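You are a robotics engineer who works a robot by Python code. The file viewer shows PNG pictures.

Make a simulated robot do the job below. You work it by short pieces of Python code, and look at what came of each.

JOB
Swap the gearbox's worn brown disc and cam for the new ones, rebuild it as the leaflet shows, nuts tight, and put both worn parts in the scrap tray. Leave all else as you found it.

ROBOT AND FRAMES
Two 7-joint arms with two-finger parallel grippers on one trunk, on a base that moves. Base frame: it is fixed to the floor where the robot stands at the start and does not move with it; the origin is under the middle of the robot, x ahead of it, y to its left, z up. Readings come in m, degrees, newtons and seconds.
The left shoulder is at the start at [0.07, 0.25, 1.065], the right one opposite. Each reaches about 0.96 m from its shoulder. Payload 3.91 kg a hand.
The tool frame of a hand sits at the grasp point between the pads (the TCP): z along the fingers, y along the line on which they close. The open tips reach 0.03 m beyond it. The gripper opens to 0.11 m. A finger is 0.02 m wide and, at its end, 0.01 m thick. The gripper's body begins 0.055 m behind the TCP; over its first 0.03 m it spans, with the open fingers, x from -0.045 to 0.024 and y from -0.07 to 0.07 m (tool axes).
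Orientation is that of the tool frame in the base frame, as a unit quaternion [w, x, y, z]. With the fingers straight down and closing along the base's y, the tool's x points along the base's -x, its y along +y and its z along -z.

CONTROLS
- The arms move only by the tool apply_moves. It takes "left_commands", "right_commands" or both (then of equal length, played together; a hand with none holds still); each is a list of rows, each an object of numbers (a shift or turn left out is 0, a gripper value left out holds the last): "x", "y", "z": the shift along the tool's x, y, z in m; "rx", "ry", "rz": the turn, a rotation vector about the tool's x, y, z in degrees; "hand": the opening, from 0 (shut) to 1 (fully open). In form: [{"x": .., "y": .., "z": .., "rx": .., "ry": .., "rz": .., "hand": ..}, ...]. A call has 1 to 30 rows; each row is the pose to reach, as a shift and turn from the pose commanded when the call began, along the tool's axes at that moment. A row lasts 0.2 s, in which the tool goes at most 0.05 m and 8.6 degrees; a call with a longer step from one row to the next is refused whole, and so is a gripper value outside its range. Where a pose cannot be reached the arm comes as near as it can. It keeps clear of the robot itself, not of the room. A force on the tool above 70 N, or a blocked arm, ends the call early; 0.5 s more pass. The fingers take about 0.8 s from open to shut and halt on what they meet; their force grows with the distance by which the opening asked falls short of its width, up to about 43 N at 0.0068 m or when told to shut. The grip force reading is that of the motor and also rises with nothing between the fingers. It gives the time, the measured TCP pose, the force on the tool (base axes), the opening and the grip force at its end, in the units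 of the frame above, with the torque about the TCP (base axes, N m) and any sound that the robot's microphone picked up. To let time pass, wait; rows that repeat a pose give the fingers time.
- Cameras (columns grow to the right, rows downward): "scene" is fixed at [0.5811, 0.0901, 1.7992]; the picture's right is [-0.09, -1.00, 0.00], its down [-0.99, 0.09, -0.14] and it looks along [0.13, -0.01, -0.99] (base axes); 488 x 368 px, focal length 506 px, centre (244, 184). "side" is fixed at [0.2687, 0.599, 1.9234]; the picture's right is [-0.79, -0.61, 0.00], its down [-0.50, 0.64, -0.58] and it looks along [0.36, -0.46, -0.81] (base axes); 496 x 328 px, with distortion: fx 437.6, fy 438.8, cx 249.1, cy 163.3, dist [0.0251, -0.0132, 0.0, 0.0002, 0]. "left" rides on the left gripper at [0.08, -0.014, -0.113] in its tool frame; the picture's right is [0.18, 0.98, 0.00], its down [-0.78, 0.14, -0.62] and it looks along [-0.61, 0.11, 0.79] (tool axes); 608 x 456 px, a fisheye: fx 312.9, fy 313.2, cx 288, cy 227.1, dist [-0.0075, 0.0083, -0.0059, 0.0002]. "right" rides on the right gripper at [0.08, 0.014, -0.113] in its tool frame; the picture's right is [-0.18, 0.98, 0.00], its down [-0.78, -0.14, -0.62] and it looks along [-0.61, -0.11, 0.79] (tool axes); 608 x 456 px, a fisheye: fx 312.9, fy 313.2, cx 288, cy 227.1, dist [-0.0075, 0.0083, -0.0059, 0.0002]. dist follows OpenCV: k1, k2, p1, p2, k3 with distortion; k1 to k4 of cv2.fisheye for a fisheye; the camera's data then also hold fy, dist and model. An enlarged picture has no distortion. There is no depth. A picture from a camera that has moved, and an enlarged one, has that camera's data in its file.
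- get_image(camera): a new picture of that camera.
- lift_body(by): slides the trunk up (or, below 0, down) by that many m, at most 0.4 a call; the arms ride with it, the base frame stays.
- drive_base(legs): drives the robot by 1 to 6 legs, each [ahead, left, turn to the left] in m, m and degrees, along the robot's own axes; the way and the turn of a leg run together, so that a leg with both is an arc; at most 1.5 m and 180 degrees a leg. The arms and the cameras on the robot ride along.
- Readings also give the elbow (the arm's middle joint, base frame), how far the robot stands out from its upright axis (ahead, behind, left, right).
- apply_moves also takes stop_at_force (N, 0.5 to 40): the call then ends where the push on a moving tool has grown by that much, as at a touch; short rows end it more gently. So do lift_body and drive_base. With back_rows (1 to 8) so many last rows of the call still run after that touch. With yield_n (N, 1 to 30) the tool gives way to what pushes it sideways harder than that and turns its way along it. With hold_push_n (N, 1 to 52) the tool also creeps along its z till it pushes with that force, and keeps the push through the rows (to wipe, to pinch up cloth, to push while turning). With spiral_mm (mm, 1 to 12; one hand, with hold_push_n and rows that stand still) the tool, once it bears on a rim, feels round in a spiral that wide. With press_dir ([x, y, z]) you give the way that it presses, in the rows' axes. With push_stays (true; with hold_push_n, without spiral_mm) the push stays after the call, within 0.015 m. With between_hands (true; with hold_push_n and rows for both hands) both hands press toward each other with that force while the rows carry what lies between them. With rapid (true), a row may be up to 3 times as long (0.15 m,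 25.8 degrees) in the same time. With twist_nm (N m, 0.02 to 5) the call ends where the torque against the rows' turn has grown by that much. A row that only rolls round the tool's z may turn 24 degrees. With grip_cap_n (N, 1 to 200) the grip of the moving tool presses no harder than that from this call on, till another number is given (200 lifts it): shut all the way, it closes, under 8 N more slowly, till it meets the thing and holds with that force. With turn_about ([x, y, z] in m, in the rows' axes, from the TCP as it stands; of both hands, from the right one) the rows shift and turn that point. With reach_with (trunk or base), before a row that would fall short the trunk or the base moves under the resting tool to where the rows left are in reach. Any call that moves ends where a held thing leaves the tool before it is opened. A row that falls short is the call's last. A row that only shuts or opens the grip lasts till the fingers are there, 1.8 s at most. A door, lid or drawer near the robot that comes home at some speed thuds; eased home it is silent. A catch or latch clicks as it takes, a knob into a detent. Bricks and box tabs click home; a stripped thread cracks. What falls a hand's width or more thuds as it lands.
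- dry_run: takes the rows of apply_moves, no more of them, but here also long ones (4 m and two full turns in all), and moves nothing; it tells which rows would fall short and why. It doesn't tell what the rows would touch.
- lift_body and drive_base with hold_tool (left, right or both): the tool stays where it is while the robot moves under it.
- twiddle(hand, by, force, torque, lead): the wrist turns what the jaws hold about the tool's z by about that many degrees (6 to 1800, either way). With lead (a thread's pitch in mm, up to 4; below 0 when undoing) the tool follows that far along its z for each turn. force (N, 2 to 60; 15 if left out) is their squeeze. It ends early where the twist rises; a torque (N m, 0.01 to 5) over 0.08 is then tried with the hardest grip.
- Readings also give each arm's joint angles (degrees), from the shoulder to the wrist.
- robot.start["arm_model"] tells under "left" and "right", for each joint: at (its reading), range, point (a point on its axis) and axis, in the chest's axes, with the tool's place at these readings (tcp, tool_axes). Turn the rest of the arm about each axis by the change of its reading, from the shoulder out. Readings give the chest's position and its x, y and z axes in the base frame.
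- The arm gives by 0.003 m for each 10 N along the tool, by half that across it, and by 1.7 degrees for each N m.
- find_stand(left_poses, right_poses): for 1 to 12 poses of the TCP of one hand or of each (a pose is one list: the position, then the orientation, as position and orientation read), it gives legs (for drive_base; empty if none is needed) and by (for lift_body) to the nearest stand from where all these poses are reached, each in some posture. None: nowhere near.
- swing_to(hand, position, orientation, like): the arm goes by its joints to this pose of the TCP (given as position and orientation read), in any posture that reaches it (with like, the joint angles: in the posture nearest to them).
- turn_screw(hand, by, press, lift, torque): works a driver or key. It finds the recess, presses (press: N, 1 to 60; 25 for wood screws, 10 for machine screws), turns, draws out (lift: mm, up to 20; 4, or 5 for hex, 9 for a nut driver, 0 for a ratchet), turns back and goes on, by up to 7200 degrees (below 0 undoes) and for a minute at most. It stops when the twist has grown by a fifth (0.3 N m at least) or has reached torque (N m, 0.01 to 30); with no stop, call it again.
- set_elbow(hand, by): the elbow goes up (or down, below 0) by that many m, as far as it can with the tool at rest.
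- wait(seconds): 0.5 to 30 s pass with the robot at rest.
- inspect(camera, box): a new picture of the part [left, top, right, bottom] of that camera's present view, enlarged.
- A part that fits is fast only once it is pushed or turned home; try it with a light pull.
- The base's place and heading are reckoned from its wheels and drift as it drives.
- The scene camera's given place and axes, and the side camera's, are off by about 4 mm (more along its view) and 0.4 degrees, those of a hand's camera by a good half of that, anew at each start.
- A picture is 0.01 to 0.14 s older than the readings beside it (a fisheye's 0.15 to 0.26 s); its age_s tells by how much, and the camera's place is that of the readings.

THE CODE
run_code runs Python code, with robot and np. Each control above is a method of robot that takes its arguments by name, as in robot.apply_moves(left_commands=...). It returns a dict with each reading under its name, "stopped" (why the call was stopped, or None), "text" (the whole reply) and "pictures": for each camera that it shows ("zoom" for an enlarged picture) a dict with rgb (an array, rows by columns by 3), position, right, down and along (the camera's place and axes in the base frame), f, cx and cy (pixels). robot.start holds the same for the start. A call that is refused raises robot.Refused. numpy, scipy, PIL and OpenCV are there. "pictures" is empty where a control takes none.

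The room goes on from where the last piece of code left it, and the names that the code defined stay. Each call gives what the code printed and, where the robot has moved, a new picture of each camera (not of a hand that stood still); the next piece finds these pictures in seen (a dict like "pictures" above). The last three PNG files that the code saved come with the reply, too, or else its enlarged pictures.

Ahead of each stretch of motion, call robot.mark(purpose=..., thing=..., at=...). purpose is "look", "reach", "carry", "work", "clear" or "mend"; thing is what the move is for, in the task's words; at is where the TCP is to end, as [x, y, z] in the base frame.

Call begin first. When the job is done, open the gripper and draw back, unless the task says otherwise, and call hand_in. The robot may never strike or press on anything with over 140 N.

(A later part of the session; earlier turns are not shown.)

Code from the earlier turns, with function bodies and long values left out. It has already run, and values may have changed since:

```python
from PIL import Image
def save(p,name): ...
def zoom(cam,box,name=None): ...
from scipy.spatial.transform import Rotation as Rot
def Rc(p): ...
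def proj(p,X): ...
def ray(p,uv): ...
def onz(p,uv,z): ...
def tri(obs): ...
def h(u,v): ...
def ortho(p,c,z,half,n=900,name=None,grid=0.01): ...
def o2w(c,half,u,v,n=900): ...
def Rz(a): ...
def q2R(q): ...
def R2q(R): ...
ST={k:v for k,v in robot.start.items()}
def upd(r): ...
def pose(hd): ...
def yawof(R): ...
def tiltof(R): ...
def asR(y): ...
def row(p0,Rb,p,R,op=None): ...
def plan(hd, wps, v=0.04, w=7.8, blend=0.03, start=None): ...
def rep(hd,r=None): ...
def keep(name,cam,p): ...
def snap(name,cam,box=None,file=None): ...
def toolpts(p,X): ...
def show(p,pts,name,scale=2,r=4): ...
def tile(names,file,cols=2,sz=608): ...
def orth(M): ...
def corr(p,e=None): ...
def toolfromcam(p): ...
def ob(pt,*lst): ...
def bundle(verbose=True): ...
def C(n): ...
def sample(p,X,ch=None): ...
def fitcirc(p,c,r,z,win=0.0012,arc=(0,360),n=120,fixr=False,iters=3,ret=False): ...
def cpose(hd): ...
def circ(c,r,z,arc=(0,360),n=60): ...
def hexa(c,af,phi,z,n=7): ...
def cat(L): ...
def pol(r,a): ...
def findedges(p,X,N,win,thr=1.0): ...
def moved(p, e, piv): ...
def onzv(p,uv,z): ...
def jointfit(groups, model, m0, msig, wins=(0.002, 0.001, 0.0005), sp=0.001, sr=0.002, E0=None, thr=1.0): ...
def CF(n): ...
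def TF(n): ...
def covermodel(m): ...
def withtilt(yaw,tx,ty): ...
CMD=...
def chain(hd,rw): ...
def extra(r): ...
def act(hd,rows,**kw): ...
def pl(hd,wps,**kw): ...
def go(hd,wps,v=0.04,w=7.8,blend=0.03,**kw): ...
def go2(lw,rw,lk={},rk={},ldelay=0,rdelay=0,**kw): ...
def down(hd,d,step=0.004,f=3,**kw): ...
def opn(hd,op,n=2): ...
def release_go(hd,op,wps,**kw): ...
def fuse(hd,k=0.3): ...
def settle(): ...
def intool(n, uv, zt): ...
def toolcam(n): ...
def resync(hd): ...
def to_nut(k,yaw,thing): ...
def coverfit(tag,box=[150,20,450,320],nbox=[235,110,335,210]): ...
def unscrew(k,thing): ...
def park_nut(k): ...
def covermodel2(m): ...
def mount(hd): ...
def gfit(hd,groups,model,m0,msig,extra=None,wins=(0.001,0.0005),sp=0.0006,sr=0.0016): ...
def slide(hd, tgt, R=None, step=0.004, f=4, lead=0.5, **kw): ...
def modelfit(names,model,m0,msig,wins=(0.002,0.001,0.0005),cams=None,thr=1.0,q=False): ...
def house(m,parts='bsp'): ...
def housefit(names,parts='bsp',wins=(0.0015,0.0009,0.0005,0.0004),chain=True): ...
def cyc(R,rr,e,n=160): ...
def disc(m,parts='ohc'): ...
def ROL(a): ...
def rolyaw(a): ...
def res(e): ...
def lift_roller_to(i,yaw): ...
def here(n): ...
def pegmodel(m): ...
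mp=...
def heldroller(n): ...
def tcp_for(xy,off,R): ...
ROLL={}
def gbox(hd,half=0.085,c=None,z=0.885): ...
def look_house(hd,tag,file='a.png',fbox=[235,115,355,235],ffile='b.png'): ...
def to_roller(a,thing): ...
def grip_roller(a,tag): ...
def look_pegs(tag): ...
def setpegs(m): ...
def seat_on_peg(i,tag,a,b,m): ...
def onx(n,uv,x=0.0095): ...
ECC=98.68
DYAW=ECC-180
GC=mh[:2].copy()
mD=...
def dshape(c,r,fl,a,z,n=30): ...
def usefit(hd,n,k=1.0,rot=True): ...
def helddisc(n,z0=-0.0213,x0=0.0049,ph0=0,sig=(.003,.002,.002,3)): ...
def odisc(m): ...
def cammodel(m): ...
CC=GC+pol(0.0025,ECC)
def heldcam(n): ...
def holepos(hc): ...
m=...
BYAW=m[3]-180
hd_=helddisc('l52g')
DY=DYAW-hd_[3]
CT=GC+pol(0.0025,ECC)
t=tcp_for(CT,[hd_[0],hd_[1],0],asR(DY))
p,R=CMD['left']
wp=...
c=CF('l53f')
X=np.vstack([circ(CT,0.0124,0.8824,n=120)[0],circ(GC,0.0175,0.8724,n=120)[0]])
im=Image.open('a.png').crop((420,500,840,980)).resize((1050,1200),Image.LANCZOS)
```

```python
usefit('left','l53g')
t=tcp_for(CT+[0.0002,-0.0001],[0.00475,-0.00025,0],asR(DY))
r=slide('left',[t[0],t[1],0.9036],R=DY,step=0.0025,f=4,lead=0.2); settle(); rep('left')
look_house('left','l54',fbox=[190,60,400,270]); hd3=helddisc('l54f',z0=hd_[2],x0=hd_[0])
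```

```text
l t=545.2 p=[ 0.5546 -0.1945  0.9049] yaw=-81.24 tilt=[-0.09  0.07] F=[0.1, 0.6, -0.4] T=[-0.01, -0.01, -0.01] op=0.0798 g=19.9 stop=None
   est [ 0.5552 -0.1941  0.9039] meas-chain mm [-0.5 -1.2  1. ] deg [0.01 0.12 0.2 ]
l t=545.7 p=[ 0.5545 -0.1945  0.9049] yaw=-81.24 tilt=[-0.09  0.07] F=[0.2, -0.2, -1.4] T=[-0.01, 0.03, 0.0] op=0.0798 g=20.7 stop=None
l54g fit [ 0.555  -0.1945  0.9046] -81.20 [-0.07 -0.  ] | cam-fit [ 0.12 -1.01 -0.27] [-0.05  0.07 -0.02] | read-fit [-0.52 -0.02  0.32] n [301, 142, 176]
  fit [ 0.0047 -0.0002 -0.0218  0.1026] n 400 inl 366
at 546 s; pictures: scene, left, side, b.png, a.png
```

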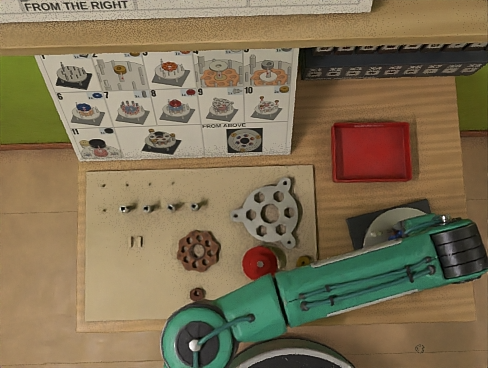

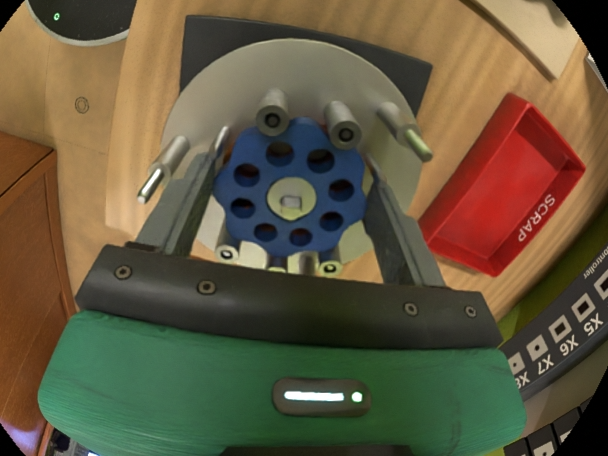

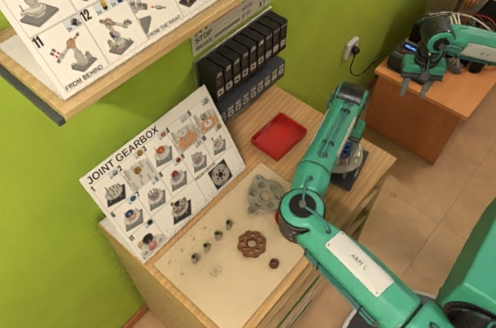

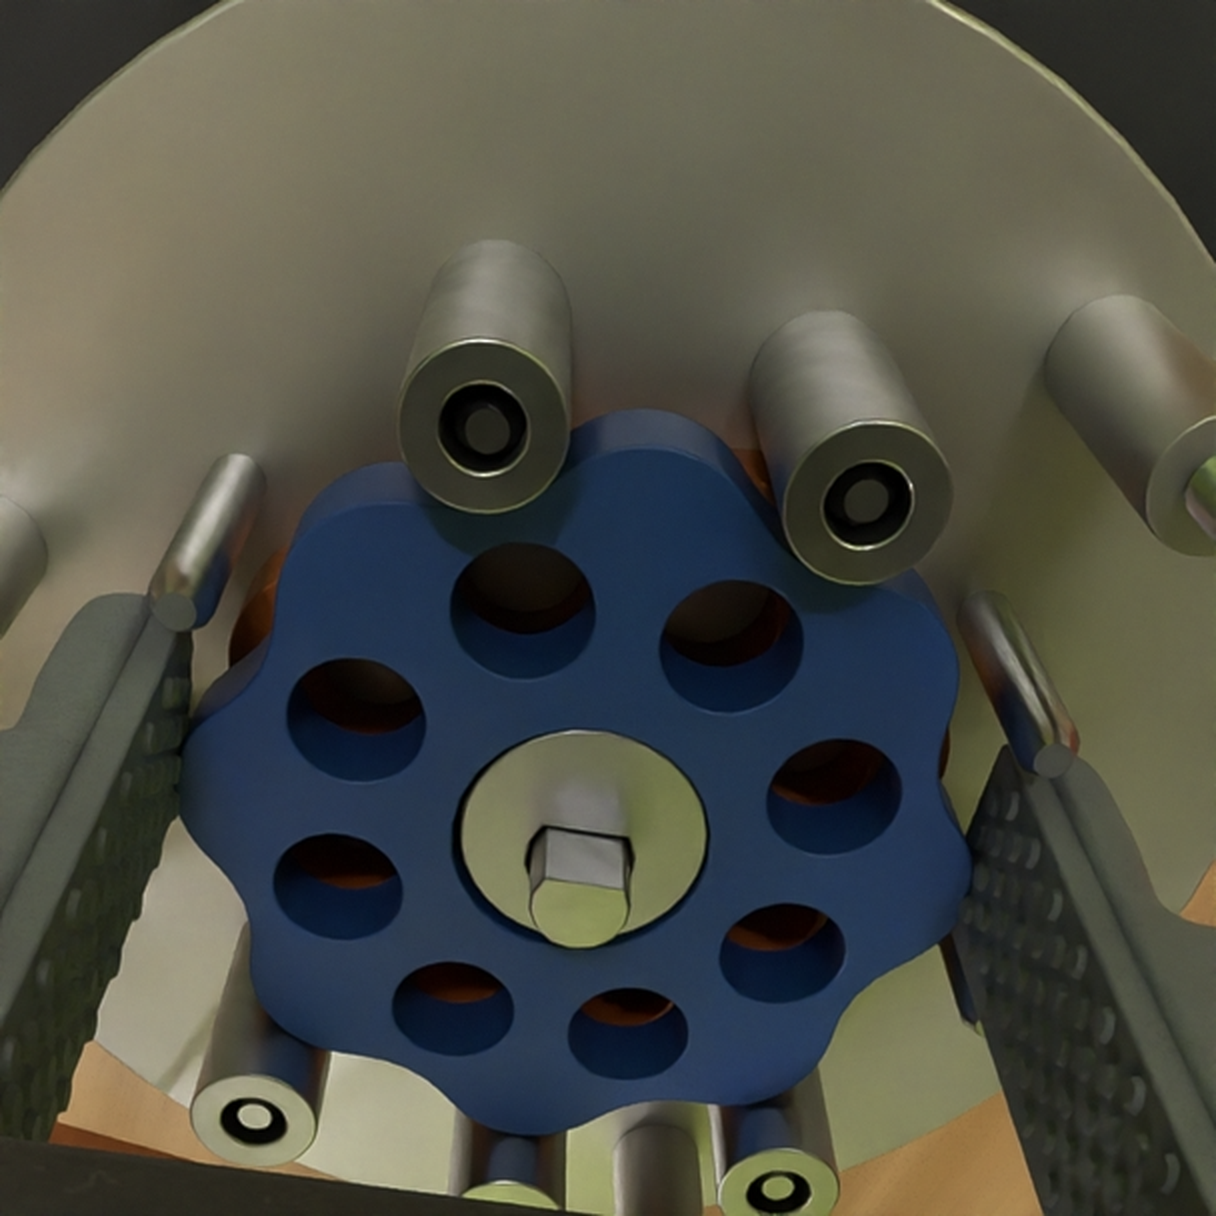

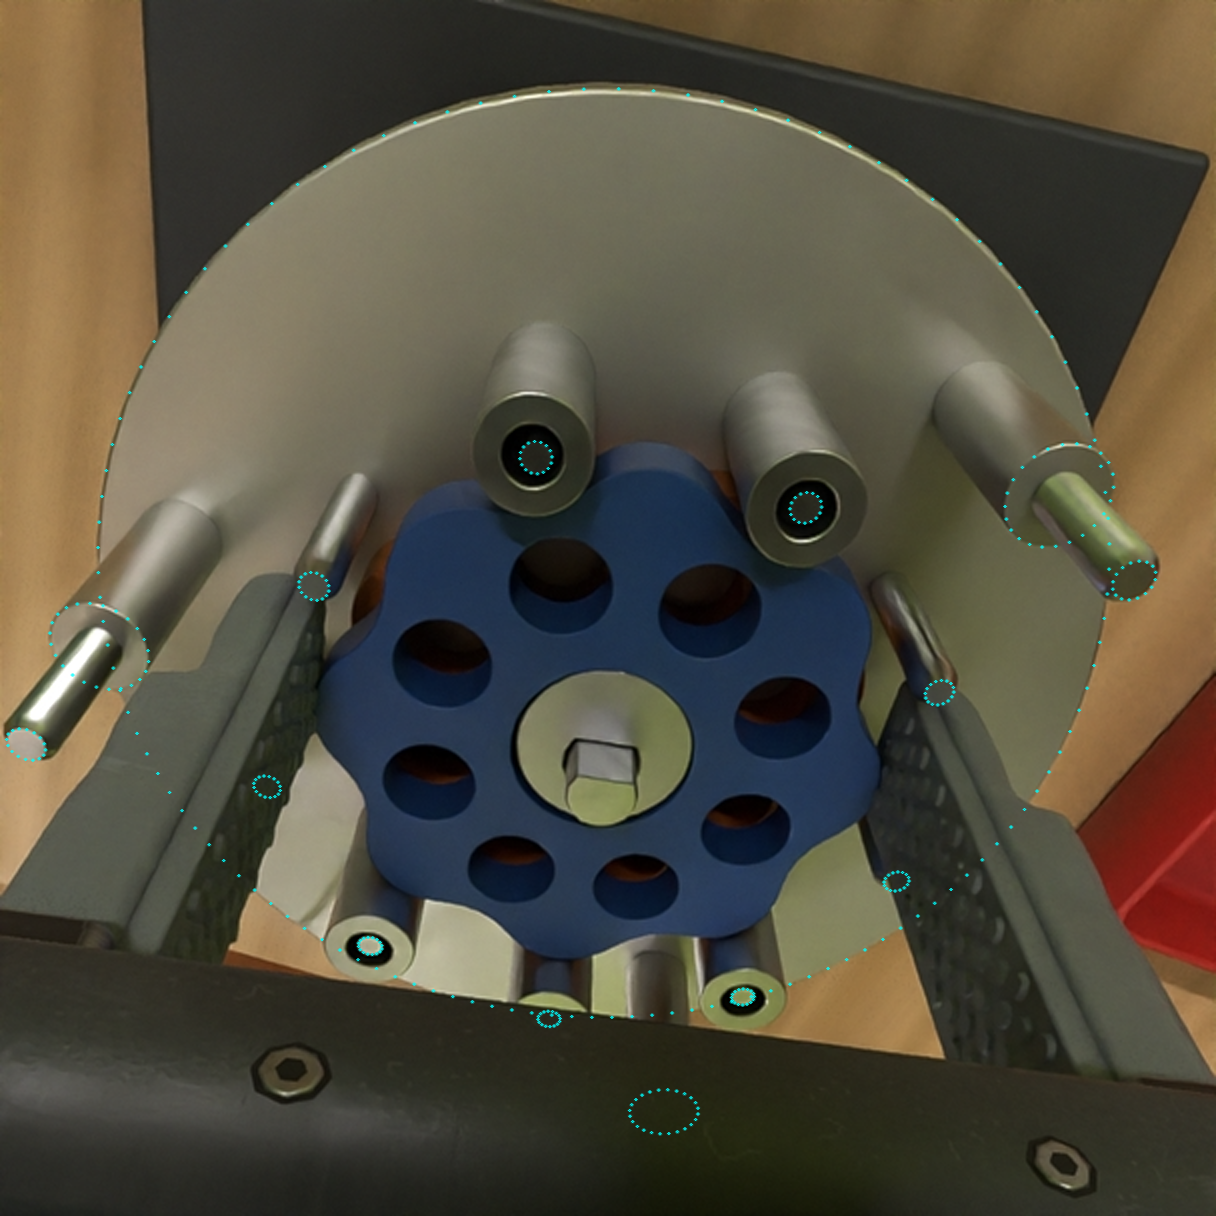

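```python
usefit('left','l54g')
p,R=CMD['left']
slide('left',p+[0.0001,0.0004,-0.0015],step=0.0008,f=3,lead=0.5)
p,R=CMD['left']
robot.mark(purpose='clear',thing='new blue disc',at=[float(p[0]),float(p[1]),0.985])
act('left',[dict(hand=0.0865/0.11)])
p,R=CMD['left']; p=p.copy()
print(ROLL)
q,y=ROLL[8]; q=np.array(q)
robot.mark(purpose='reach',thing='roller',at=[float(x) for x in q])
rows=pl('left',[([p[0],p[1],0.912],R,0.0865)],v=0.006)
wp=[([p[0],p[1],0.95],R,0.0865),([p[0],p[1],0.99],R,0.0865),([q[0],q[1]-0.04,0.97],y,0.026),([q[0],q[1],0.93],y,0.024),([q[0],q[1],q[2]+0.02],y,0.024)]
print(len(pl('left',wp,blend=0.025)))
go('left',wp,blend=0.025); settle()
mq=look_pegs('l55'); print(mp)
snap('s55','scene',[350,205,465,295],'c.png')
```

```text
l t=546.7 p=[ 0.5548 -0.1935  0.9047] yaw=-81.24 tilt=[-0.09  0.07] F=[-1.4, 0.1, 0.6] T=[-0.01, -0.04, 0.0] op=0.0798 g=20.5 stop=stopped in row 2 (left hand): the force on the tool changed by as much as was asked; the commanded pose now lies on the row's line, as far along as the tool got
  > stopped in row 2 (left hand): the force on the tool changed by as much as was asked; the commanded pose now lies on the row's line, as far along as the tool got
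   est [ 0.5545 -0.1934  0.9049] meas-chain mm [-0.6  0.7  1.8] deg [0.01 0.05 0.03]
l t=547.3 p=[ 0.555  -0.1934  0.9046] yaw=-81.24 tilt=[-0.25  0.06] F=[-0.2, -0.1, 0.9] T=[-0.05, 0.0, 0.01] op=0.0868 g=0.2 stop=None
   est [ 0.5545 -0.1934  0.9049] meas-chain mm [ 0.2  0.1 -0.1] deg [0.04 0.14 0.02]
{8: [array([0.672 , 0.1837, 0.8641]), np.float64(-51.28302378277543)], 7: [array([0.6746, 0.2284, 0.8633]), np.float64(-79.9835684144873)], 6: [array([0.677 , 0.2735, 0.8637]), np.float64(-74.92980206569895)], 5: [array([0.6806, 0.3178, 0.8634]), np.float64(-84.86905204809348)]}
16
l t=551.1 p=[0.6737 0.1827 0.883 ] yaw=-51.44 tilt=[0.15 0.05] F=[0.0, -0.4, -0.7] T=[-0.02, -0.02, 0.0] op=0.0264 g=0.0 stop=None
   est [0.6725 0.1834 0.8836] meas-chain mm [ 1.7 -1.1 -1.5] deg [ 0.07 -0.18 -0.19]
  fit [ 0.6745  0.1828  0.8135 86.8324  0.0017] n 97 inl 68
[ 0.6724  0.1834  0.8147 86.6597  0.0017]
at 552 s; pictures: scene, left, side, a.png, b.png, c.png
```

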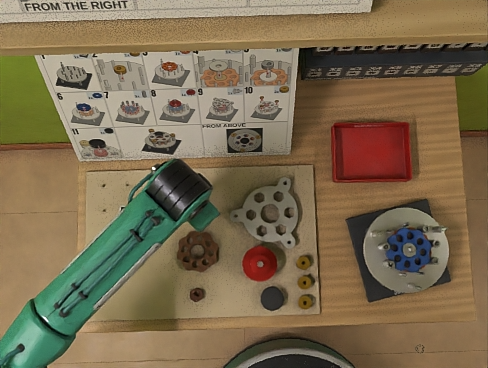

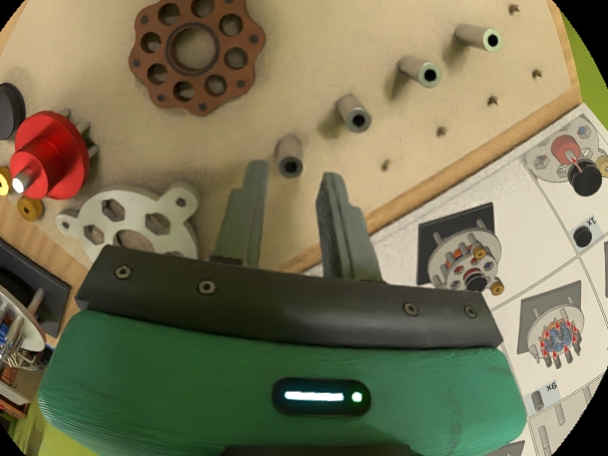

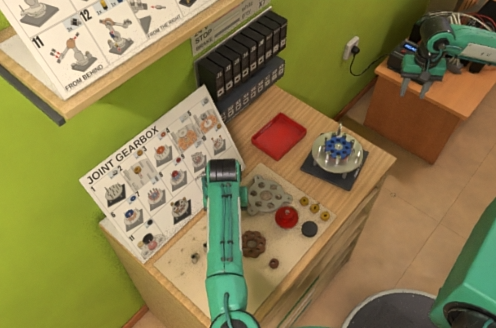

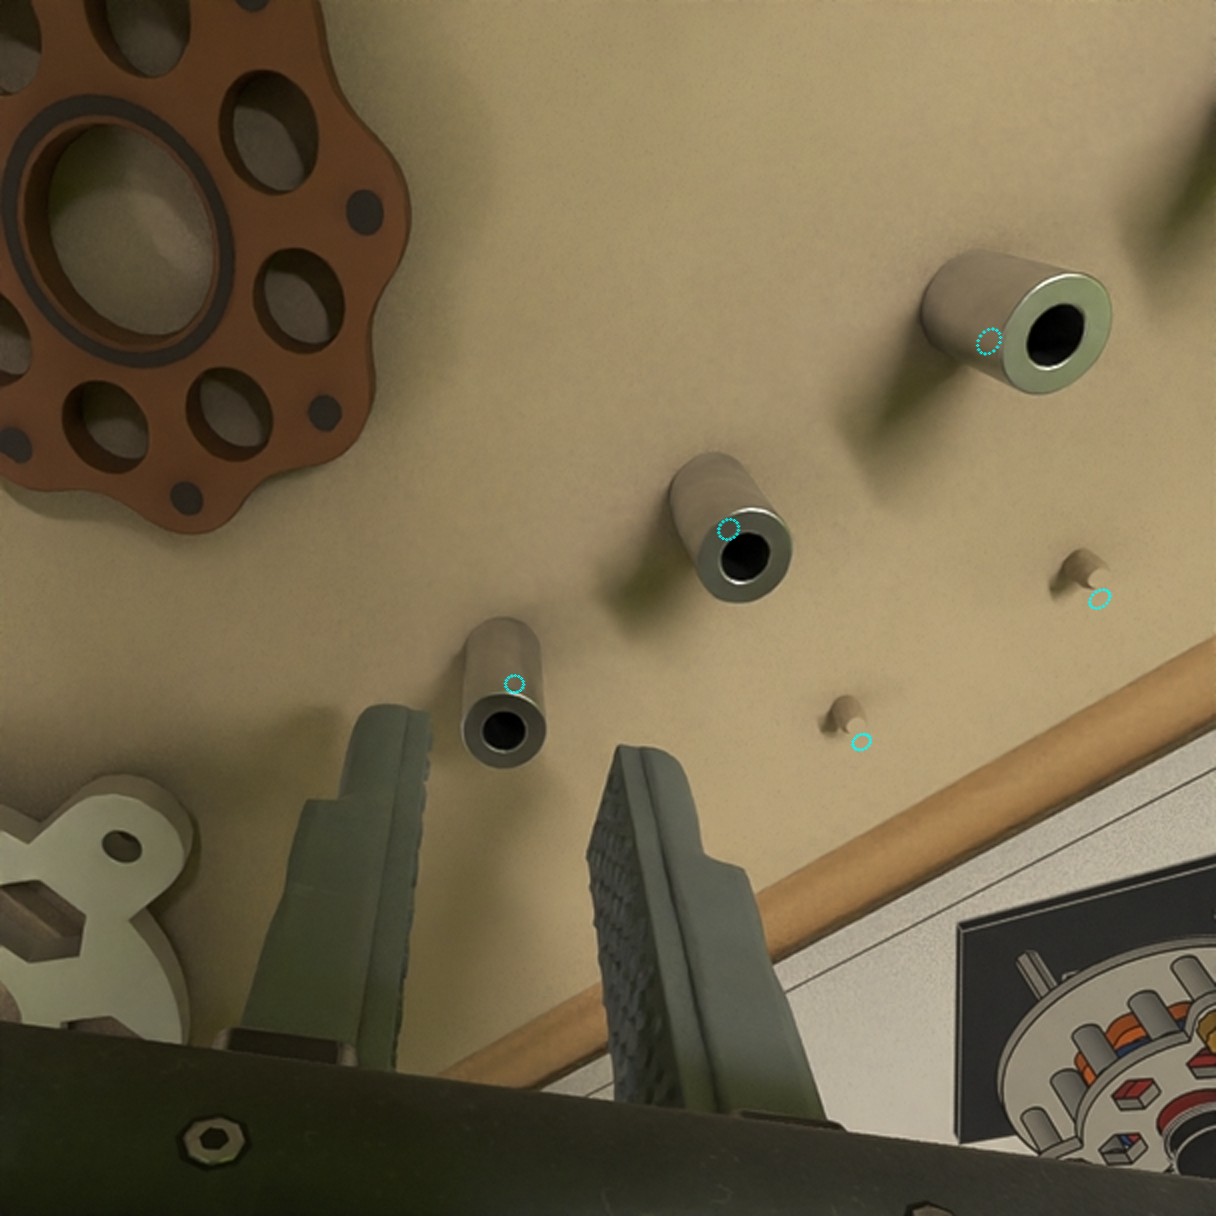

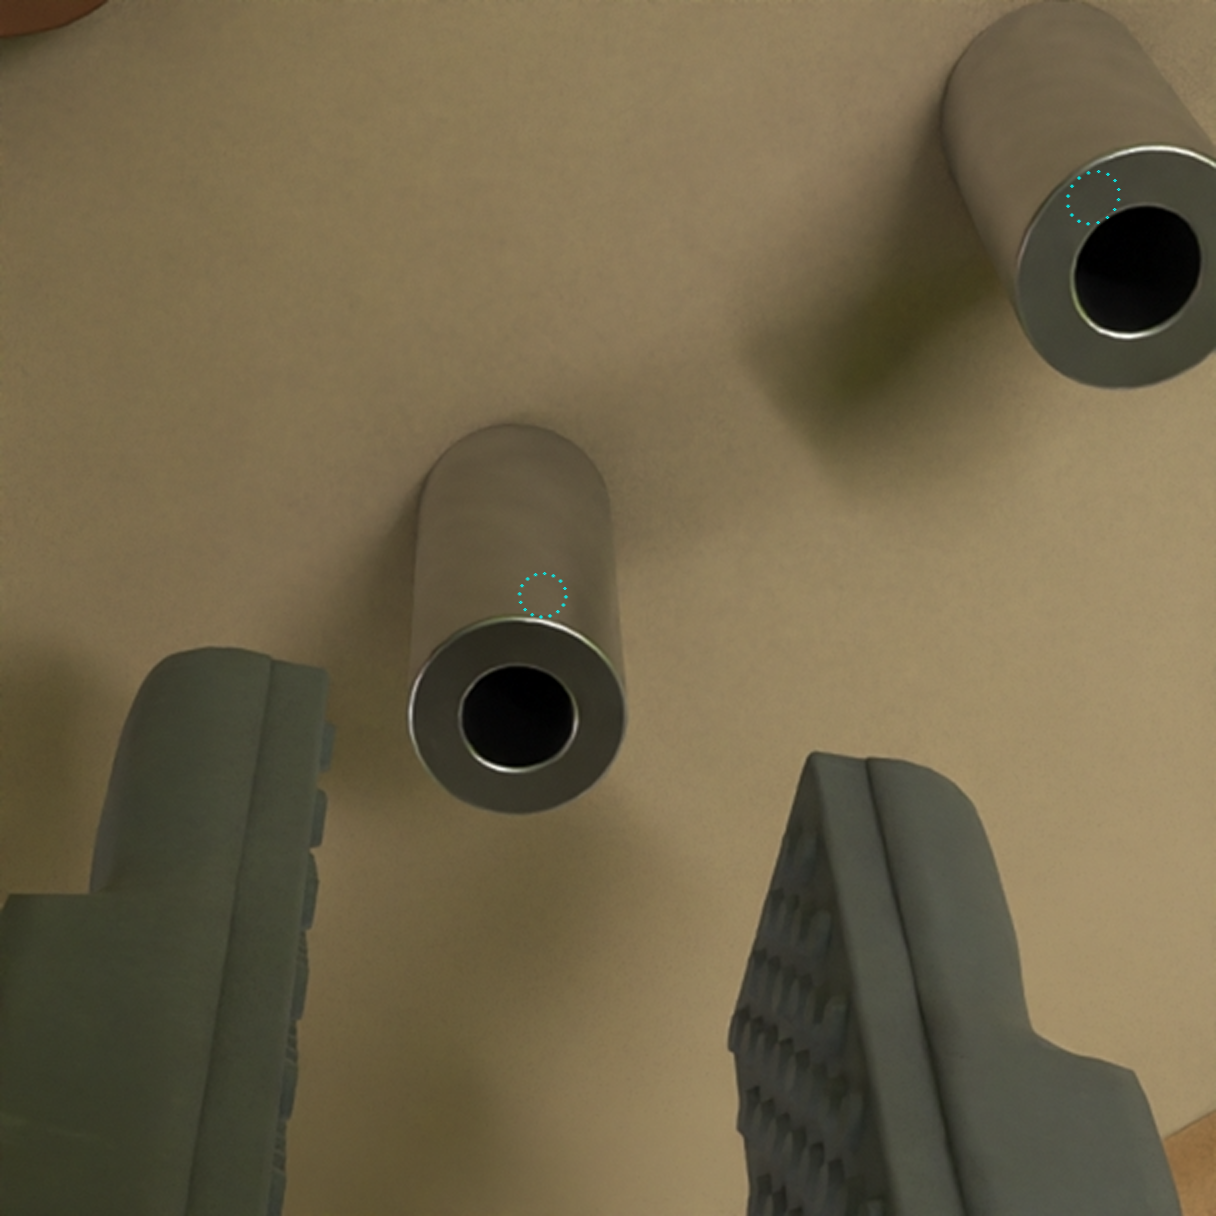

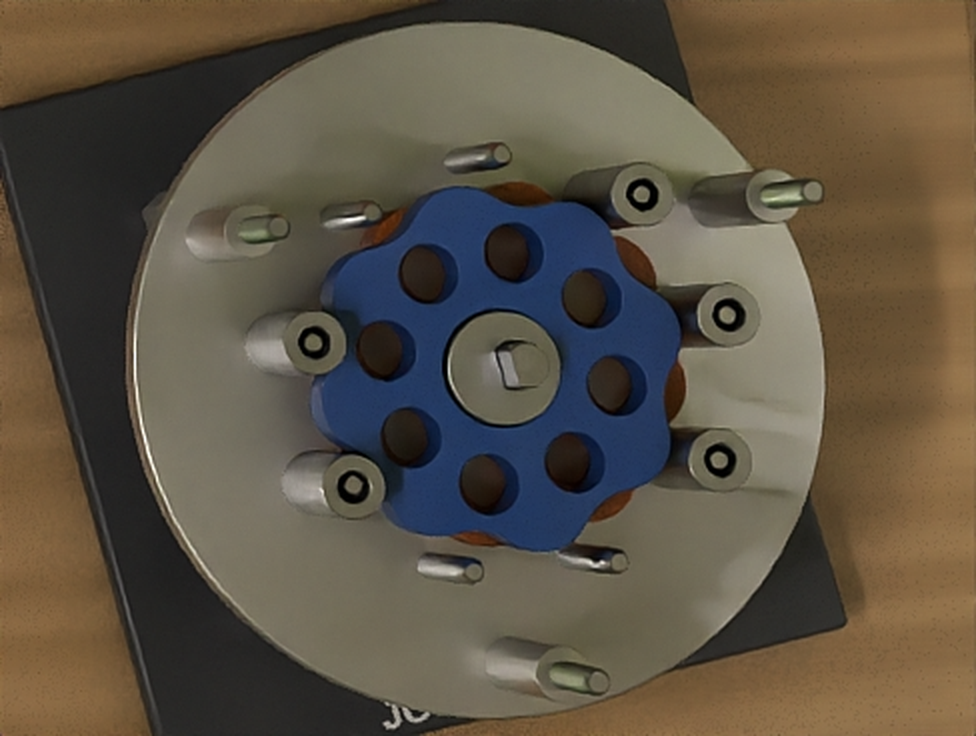

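```python
def rollfit(names,idx,z0=0.839,show_=True):
    # tops (bore edge) of the parked rollers idx, common height
    m0=np.r_[np.ravel([np.array(ROLL[i][0][:2]) for i in idx]),z0]
    def mod(m): return cat([circ(m[2*k:2*k+2],0.0035,m[-1],n=40) for k in range(len(idx))])
    # coarse start from dark bore blobs
    c=CF(names[0]); g=np.asarray(c['rgb']).astype(float).mean(2)
    for k in range(len(idx)):
        u,v=proj(c,[[m0[2*k],m0[2*k+1],z0]])[0]; 
        sc=np.linalg.norm(proj(c,[[m0[2*k]+0.007,m0[2*k+1],z0]])[0]-[u,v])
        yy,xx=np.mgrid[:g.shape[0],:g.shape[1]]; msk=((xx-u)**2+(yy-v)**2<sc**2)&(g<30)
        if msk.sum()>20: m0[2*k:2*k+2]=onzv(c,np.array([[xx[msk].mean(),yy[msk].mean()]]),np.array([z0]))[0,:2]
    m=modelfit(names,mod,m0,[.002]*(2*len(idx))+[.001],wins=(0.0008,0.0005,0.0003),thr=0.5)
    if show_: show(CF(names[-1]),np.vstack([mod(m)[0],circ(m[:2],0.00695,m[-1],n=40)[0],circ(m[:2],0.00695,m[-1]-0.031,n=40)[0]]),'b.png',r=1)
    return m
mr=rollfit(['l55g','l55f'],[8,7,6]); print(CMD['left'][0])
```

```text
fit [0.67   0.1841 0.6719 0.2284 0.6741 0.2736 0.8405] n 200 inl 188
[0.6725 0.1834 0.8836]
at 552 s; pictures: b.png
```

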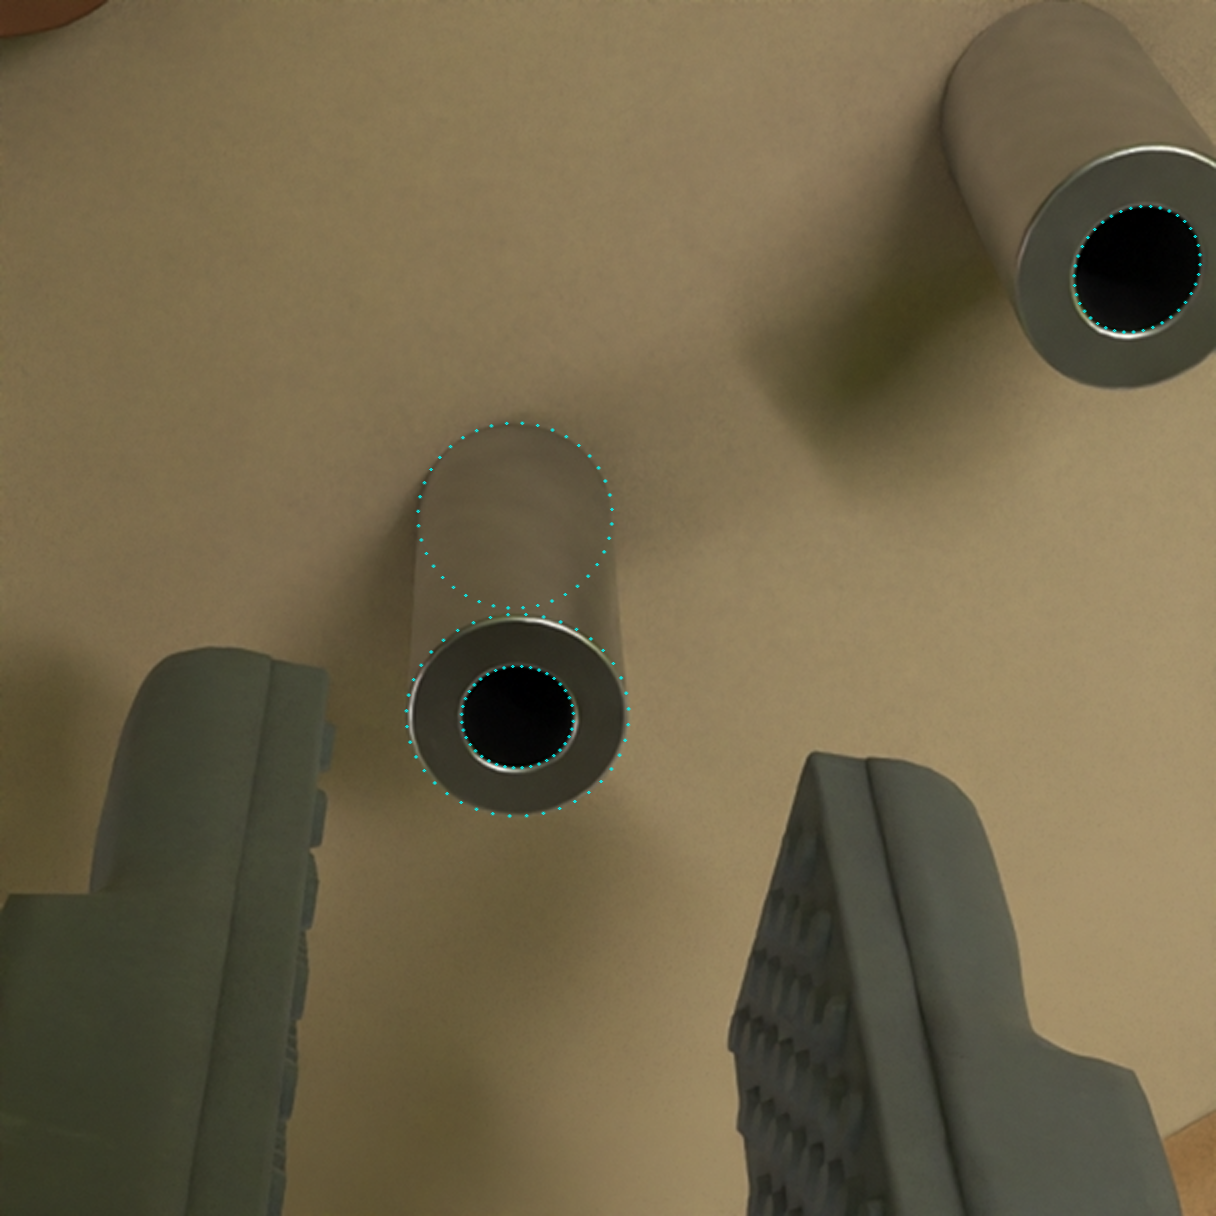

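```python
def pickroller(m,yaw,tag):
    t=tcp_for(m[:2],[0.0002,0,0],asR(yaw))
    slide('left',[t[0],t[1],m[-1]+0.0243],R=yaw,step=0.007,f=None,lead=0.5)
    act('left',[dict(hand=0.0)],grip_cap_n=18)
def carryroller(a,tag):
    y=rolyaw(a); t=np.array(ROL(a)[:2]); p,R=CMD['left']; p=p.copy()
    robot.mark(purpose='carry',thing='roller',at=[float(t[0]),float(t[1]),0.9137])
    y0=yawof(R)
    wp=[([p[0],p[1],p[2]+0.035],R,None),([p[0]-0.02,p[1]-0.08,0.985],y0*0.8+y*0.2,None),([t[0],t[1],1.0],y,None),([t[0],t[1],0.972],y,None),([t[0],t[1],0.9505],y,None)]
    go('left',wp,blend=0.02); settle()
    look_house('left',tag,fbox=[235,95,365,225]); return heldroller(tag+'f')
pickroller(mr,-51.33,'l56')
print(ST['left_opening'])
if 0.011<ST['left_opening']<0.0145:
    a_,b_=carryroller(38.67,'l57'); print(ROL(38.67))
```

```text
l t=552.7 p=[0.6715 0.1841 0.8658] yaw=-51.59 tilt=[-0.05 -0.1 ] F=[0.4, 0.4, 0.7] T=[0.0, 0.0, -0.01] op=0.0237 g=0.0 stop=None
   est [0.6704 0.1841 0.865 ] meas-chain mm [ 1.5 -0.4  0.7] deg [-0.08  0.05 -0.19]
l t=554.3 p=[0.671  0.183  0.8655] yaw=-51.59 tilt=[ 0.   -0.26] F=[-0.5, 0.3, 1.9] T=[0.0, -0.02, -0.02] op=0.0125 g=15.2 stop=None
   est [0.6708 0.1838 0.8651] meas-chain mm [ 1.3 -1.   0.2] deg [-0.21  0.02 -0.1 ]
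0.0125
l t=557.9 p=[ 0.5917 -0.1717  0.9488] yaw=-51.54 tilt=[0.31 0.11] F=[-0.4, 0.8, -0.7] T=[0.03, 0.0, 0.0] op=0.0125 g=14.7 stop=None
   est [ 0.5915 -0.1725  0.95  ] meas-chain mm [ 0.1 -0.  -1.6] deg [ 0.02 -0.28 -0.1 ]
l57g fit [ 0.5922 -0.1727  0.9487] -51.43 [ 0.34 -0.  ] | cam-fit [-0.31 -0.76  0.38] [-0.1   0.12  0.12] | read-fit [-0.01  0.95  0.26] n [333, 116, 105]
roller top [ -0.5209  -0.2481 -24.7138] foot [-0.5364 -0.0741]
[ 0.5915 -0.1725]
at 558 s; pictures: scene, left, side, b.png, a.png
```

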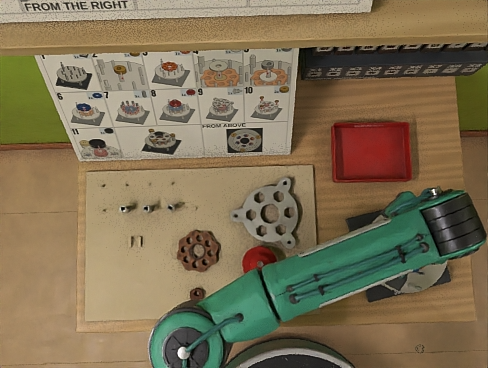

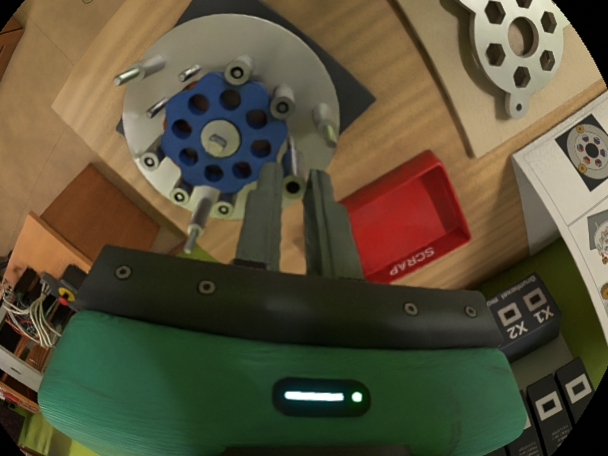

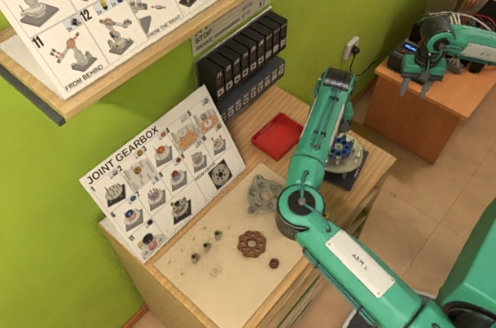

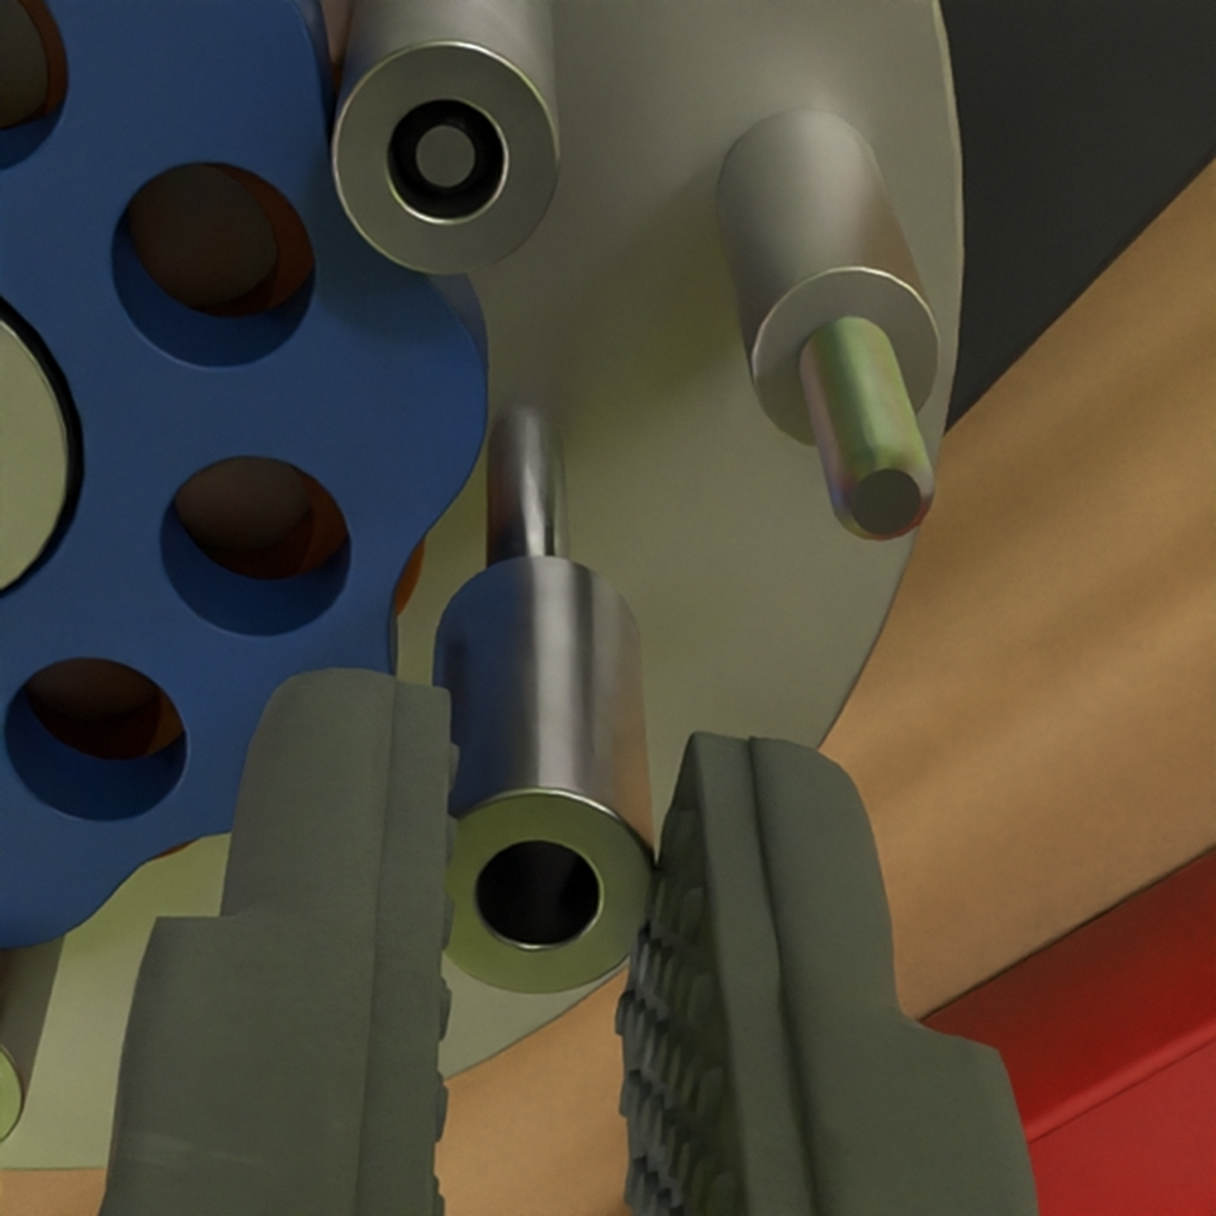

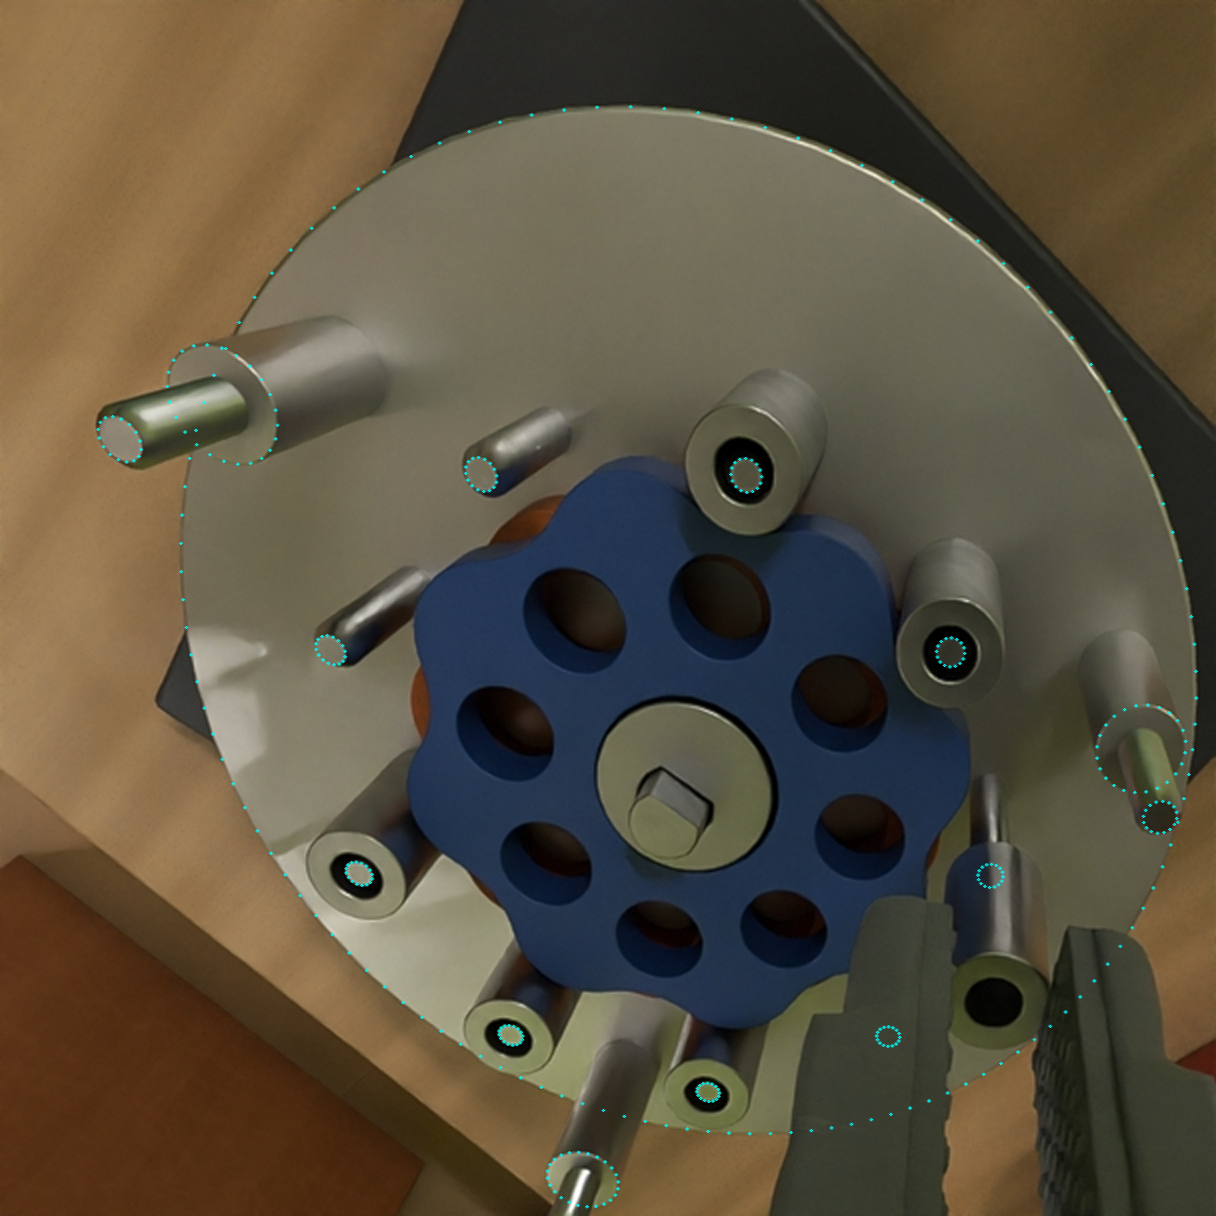

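```python
def seatroller(a,tag,top,foot):
    usefit('left',tag+'g'); y=rolyaw(a); R=asR(y)
    off=(np.array(foot[:2])+np.array(top[:2]))/2
    t=tcp_for(np.array(ROL(a)[:2]),[off[0],off[1],0],R); zs=0.8586+0.031-top[2]
    p,Rb=CMD['left']; z0=p[2]
    zz=list(z0-np.array([0.001,0.002,0.004,0.0065,0.009,0.012]))+list(np.arange(z0-0.016,zs+0.003,-0.0045))+[zs+0.0015,zs,zs-0.001]
    rows=[]; rv=Rot.from_matrix(R@Rb.T).as_rotvec()
    for i,z in enumerate(zz):
        f=min(1,(i+1)/2); q=np.r_[p[:2]+(t-p[:2])*f,z]; rows.append(row(p,Rb,q,Rot.from_rotvec(rv*f).as_matrix()@Rb))
    r=act('left',rows,stop_at_force=3.5); print('seat z',zs,'target',t); return zs
zs=seatroller(38.67,'l57',a_,b_); settle()
look_house('left','l58',file=None,fbox=[235,95,365,225]); heldroller('l58f')
```

```text
l t=561.2 p=[ 0.5914 -0.172   0.9165] yaw=-51.59 tilt=[-0.1   0.05] F=[0.0, 0.4, 2.0] T=[-0.01, 0.03, 0.01] op=0.0125 g=15.4 stop=None
   est [ 0.5919 -0.1726  0.9141] meas-chain mm [-0.3  0.6  2.6] deg [ 0.08  0.18 -0.2 ]
seat z 0.9143138221805727 target [ 0.592  -0.1728]
l58g fit [ 0.5917 -0.1721  0.9156] -51.47 [-0.29  0.07] | cam-fit [ 0.3  -0.03 -0.3 ] [0.02 0.01 0.02] | read-fit [-0.24  0.15  0.9 ] n [310, 127, 90]
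roller top [ -0.7718  -0.3036 -24.2778] foot [-0.4701 -0.0887]
at 562 s; pictures: scene, left, side, b.png
```

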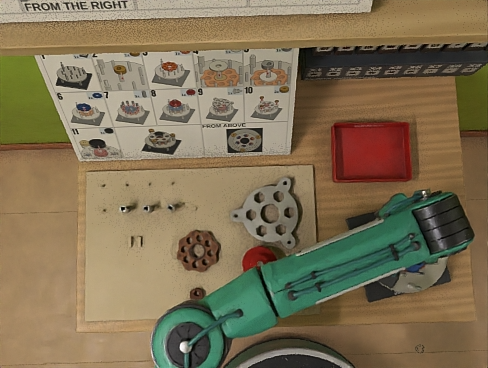

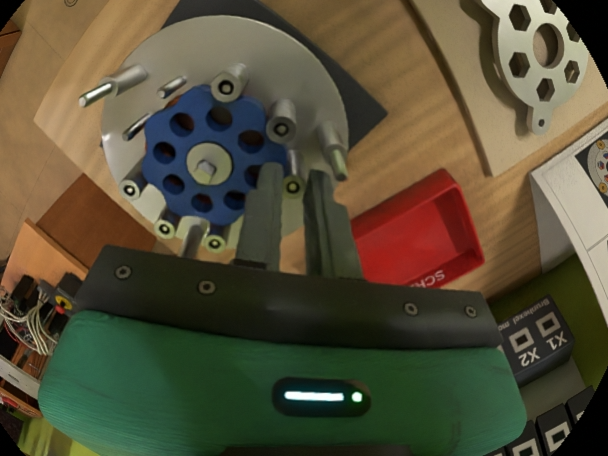

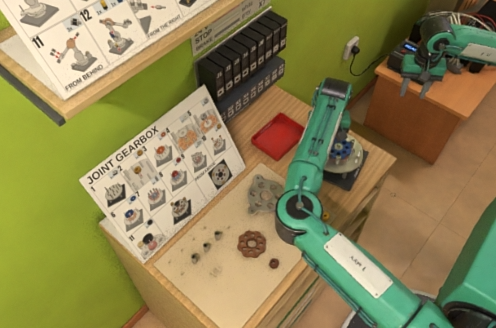

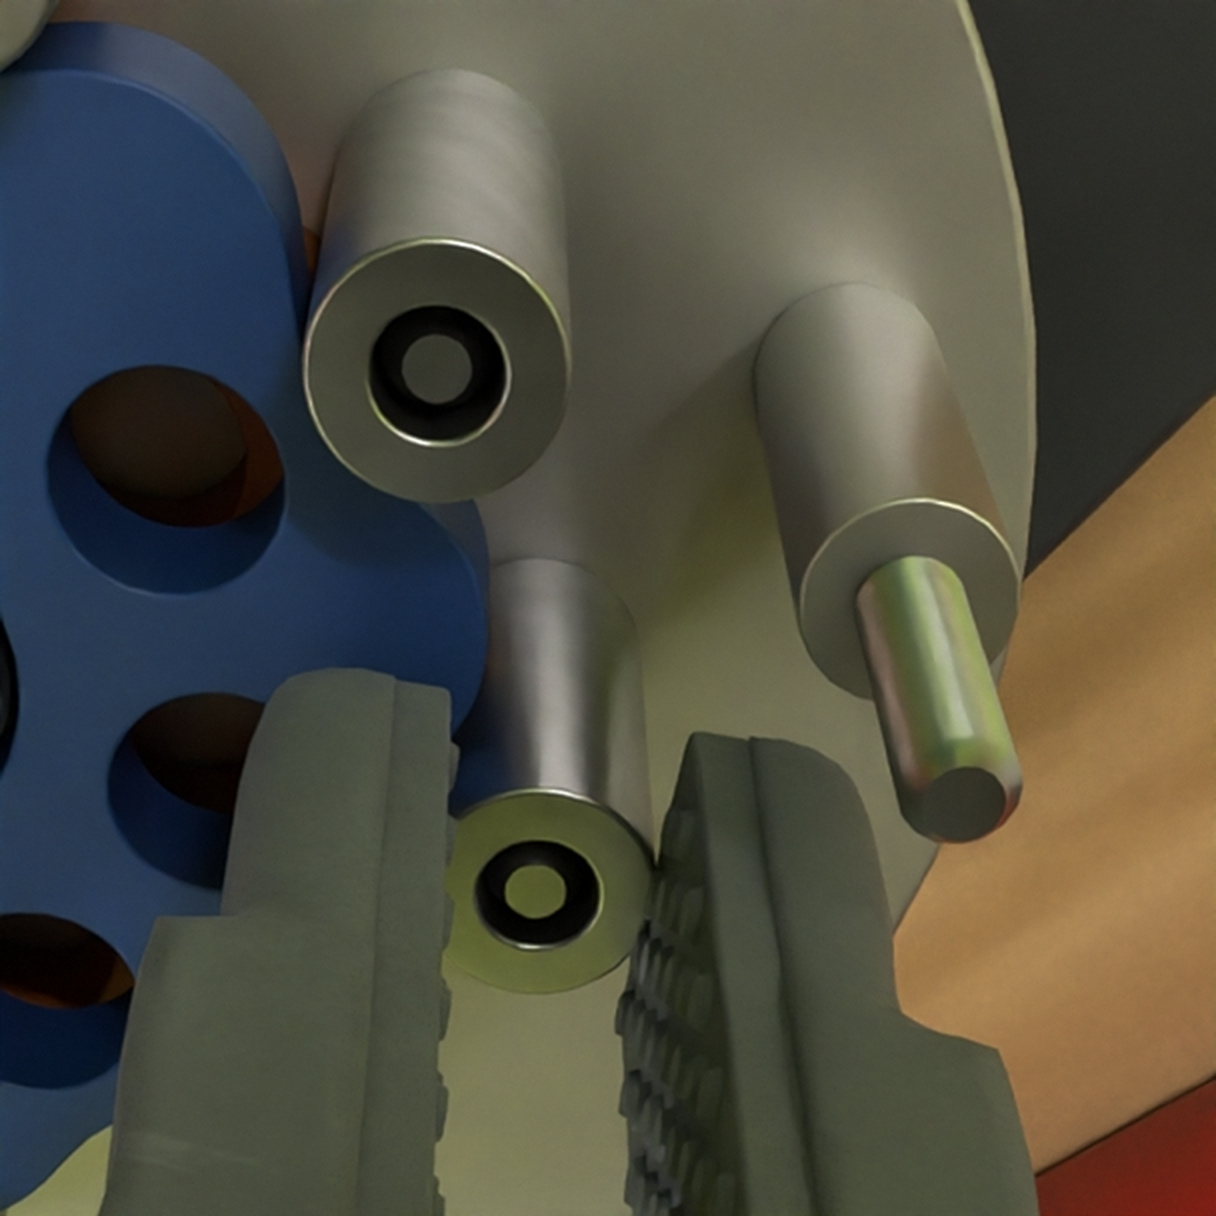

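```python
def nextroller(i,yaw,tag,idx):
    p,R=CMD['left']
    robot.mark(purpose='clear',thing='roller',at=[float(p[0]),float(p[1]),0.98])
    act('left',[dict(hand=0.022/0.11)])
    p,R=CMD['left']; p=p.copy(); q=np.array(ROLL[i][0])+[-0.001,0,0]
    robot.mark(purpose='reach',thing='roller',at=[float(x) for x in q])
    wp=[([p[0],p[1],0.945],R,0.022),([p[0],p[1],0.985],R,0.024),([q[0],q[1]-0.04,0.96],yaw,0.026),([q[0],q[1],0.925],yaw,0.026),([q[0],q[1],q[2]+0.02],yaw,0.026)]
    go('left',wp,blend=0.025); settle()
    snap(tag+'g','left',[170,20,450,300]); snap(tag+'f','left',[235,95,365,225]); here(tag+'g'); here(tag+'f')
    return rollfit([tag+'g',tag+'f'],idx)
usefit('left','l58g')
mr=nextroller(7,-80,'l59',[7,6]); print(CMD['left'][0])
snap('s59','scene',[350,205,465,295],'c.png')
```

```text
l t=562.3 p=[ 0.5901 -0.1724  0.9154] yaw=-51.59 tilt=[-0.31  0.15] F=[0.9, -0.3, -0.7] T=[0.03, -0.01, 0.0] op=0.0226 g=0.1 stop=None
   est [ 0.5913 -0.1722  0.9154] meas-chain mm [-1.4 -0.1 -0.6] deg [ 0.1   0.14 -0.07]
l t=566.1 p=[0.6733 0.2297 0.8837] yaw=-79.77 tilt=[0. 0.] F=[0.2, 0.8, 0.2] T=[0.02, -0.01, 0.02] op=0.0265 g=0.0 stop=None
   est [0.6736 0.2287 0.8833] meas-chain mm [-0.3  1.3  0. ] deg [-0.04  0.01  0.26]
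  fit [0.6755 0.228  0.6778 0.2735 0.8396] n 155 inl 150
[0.6736 0.2287 0.8833]
at 567 s; pictures: scene, left, side, b.png, c.png
```

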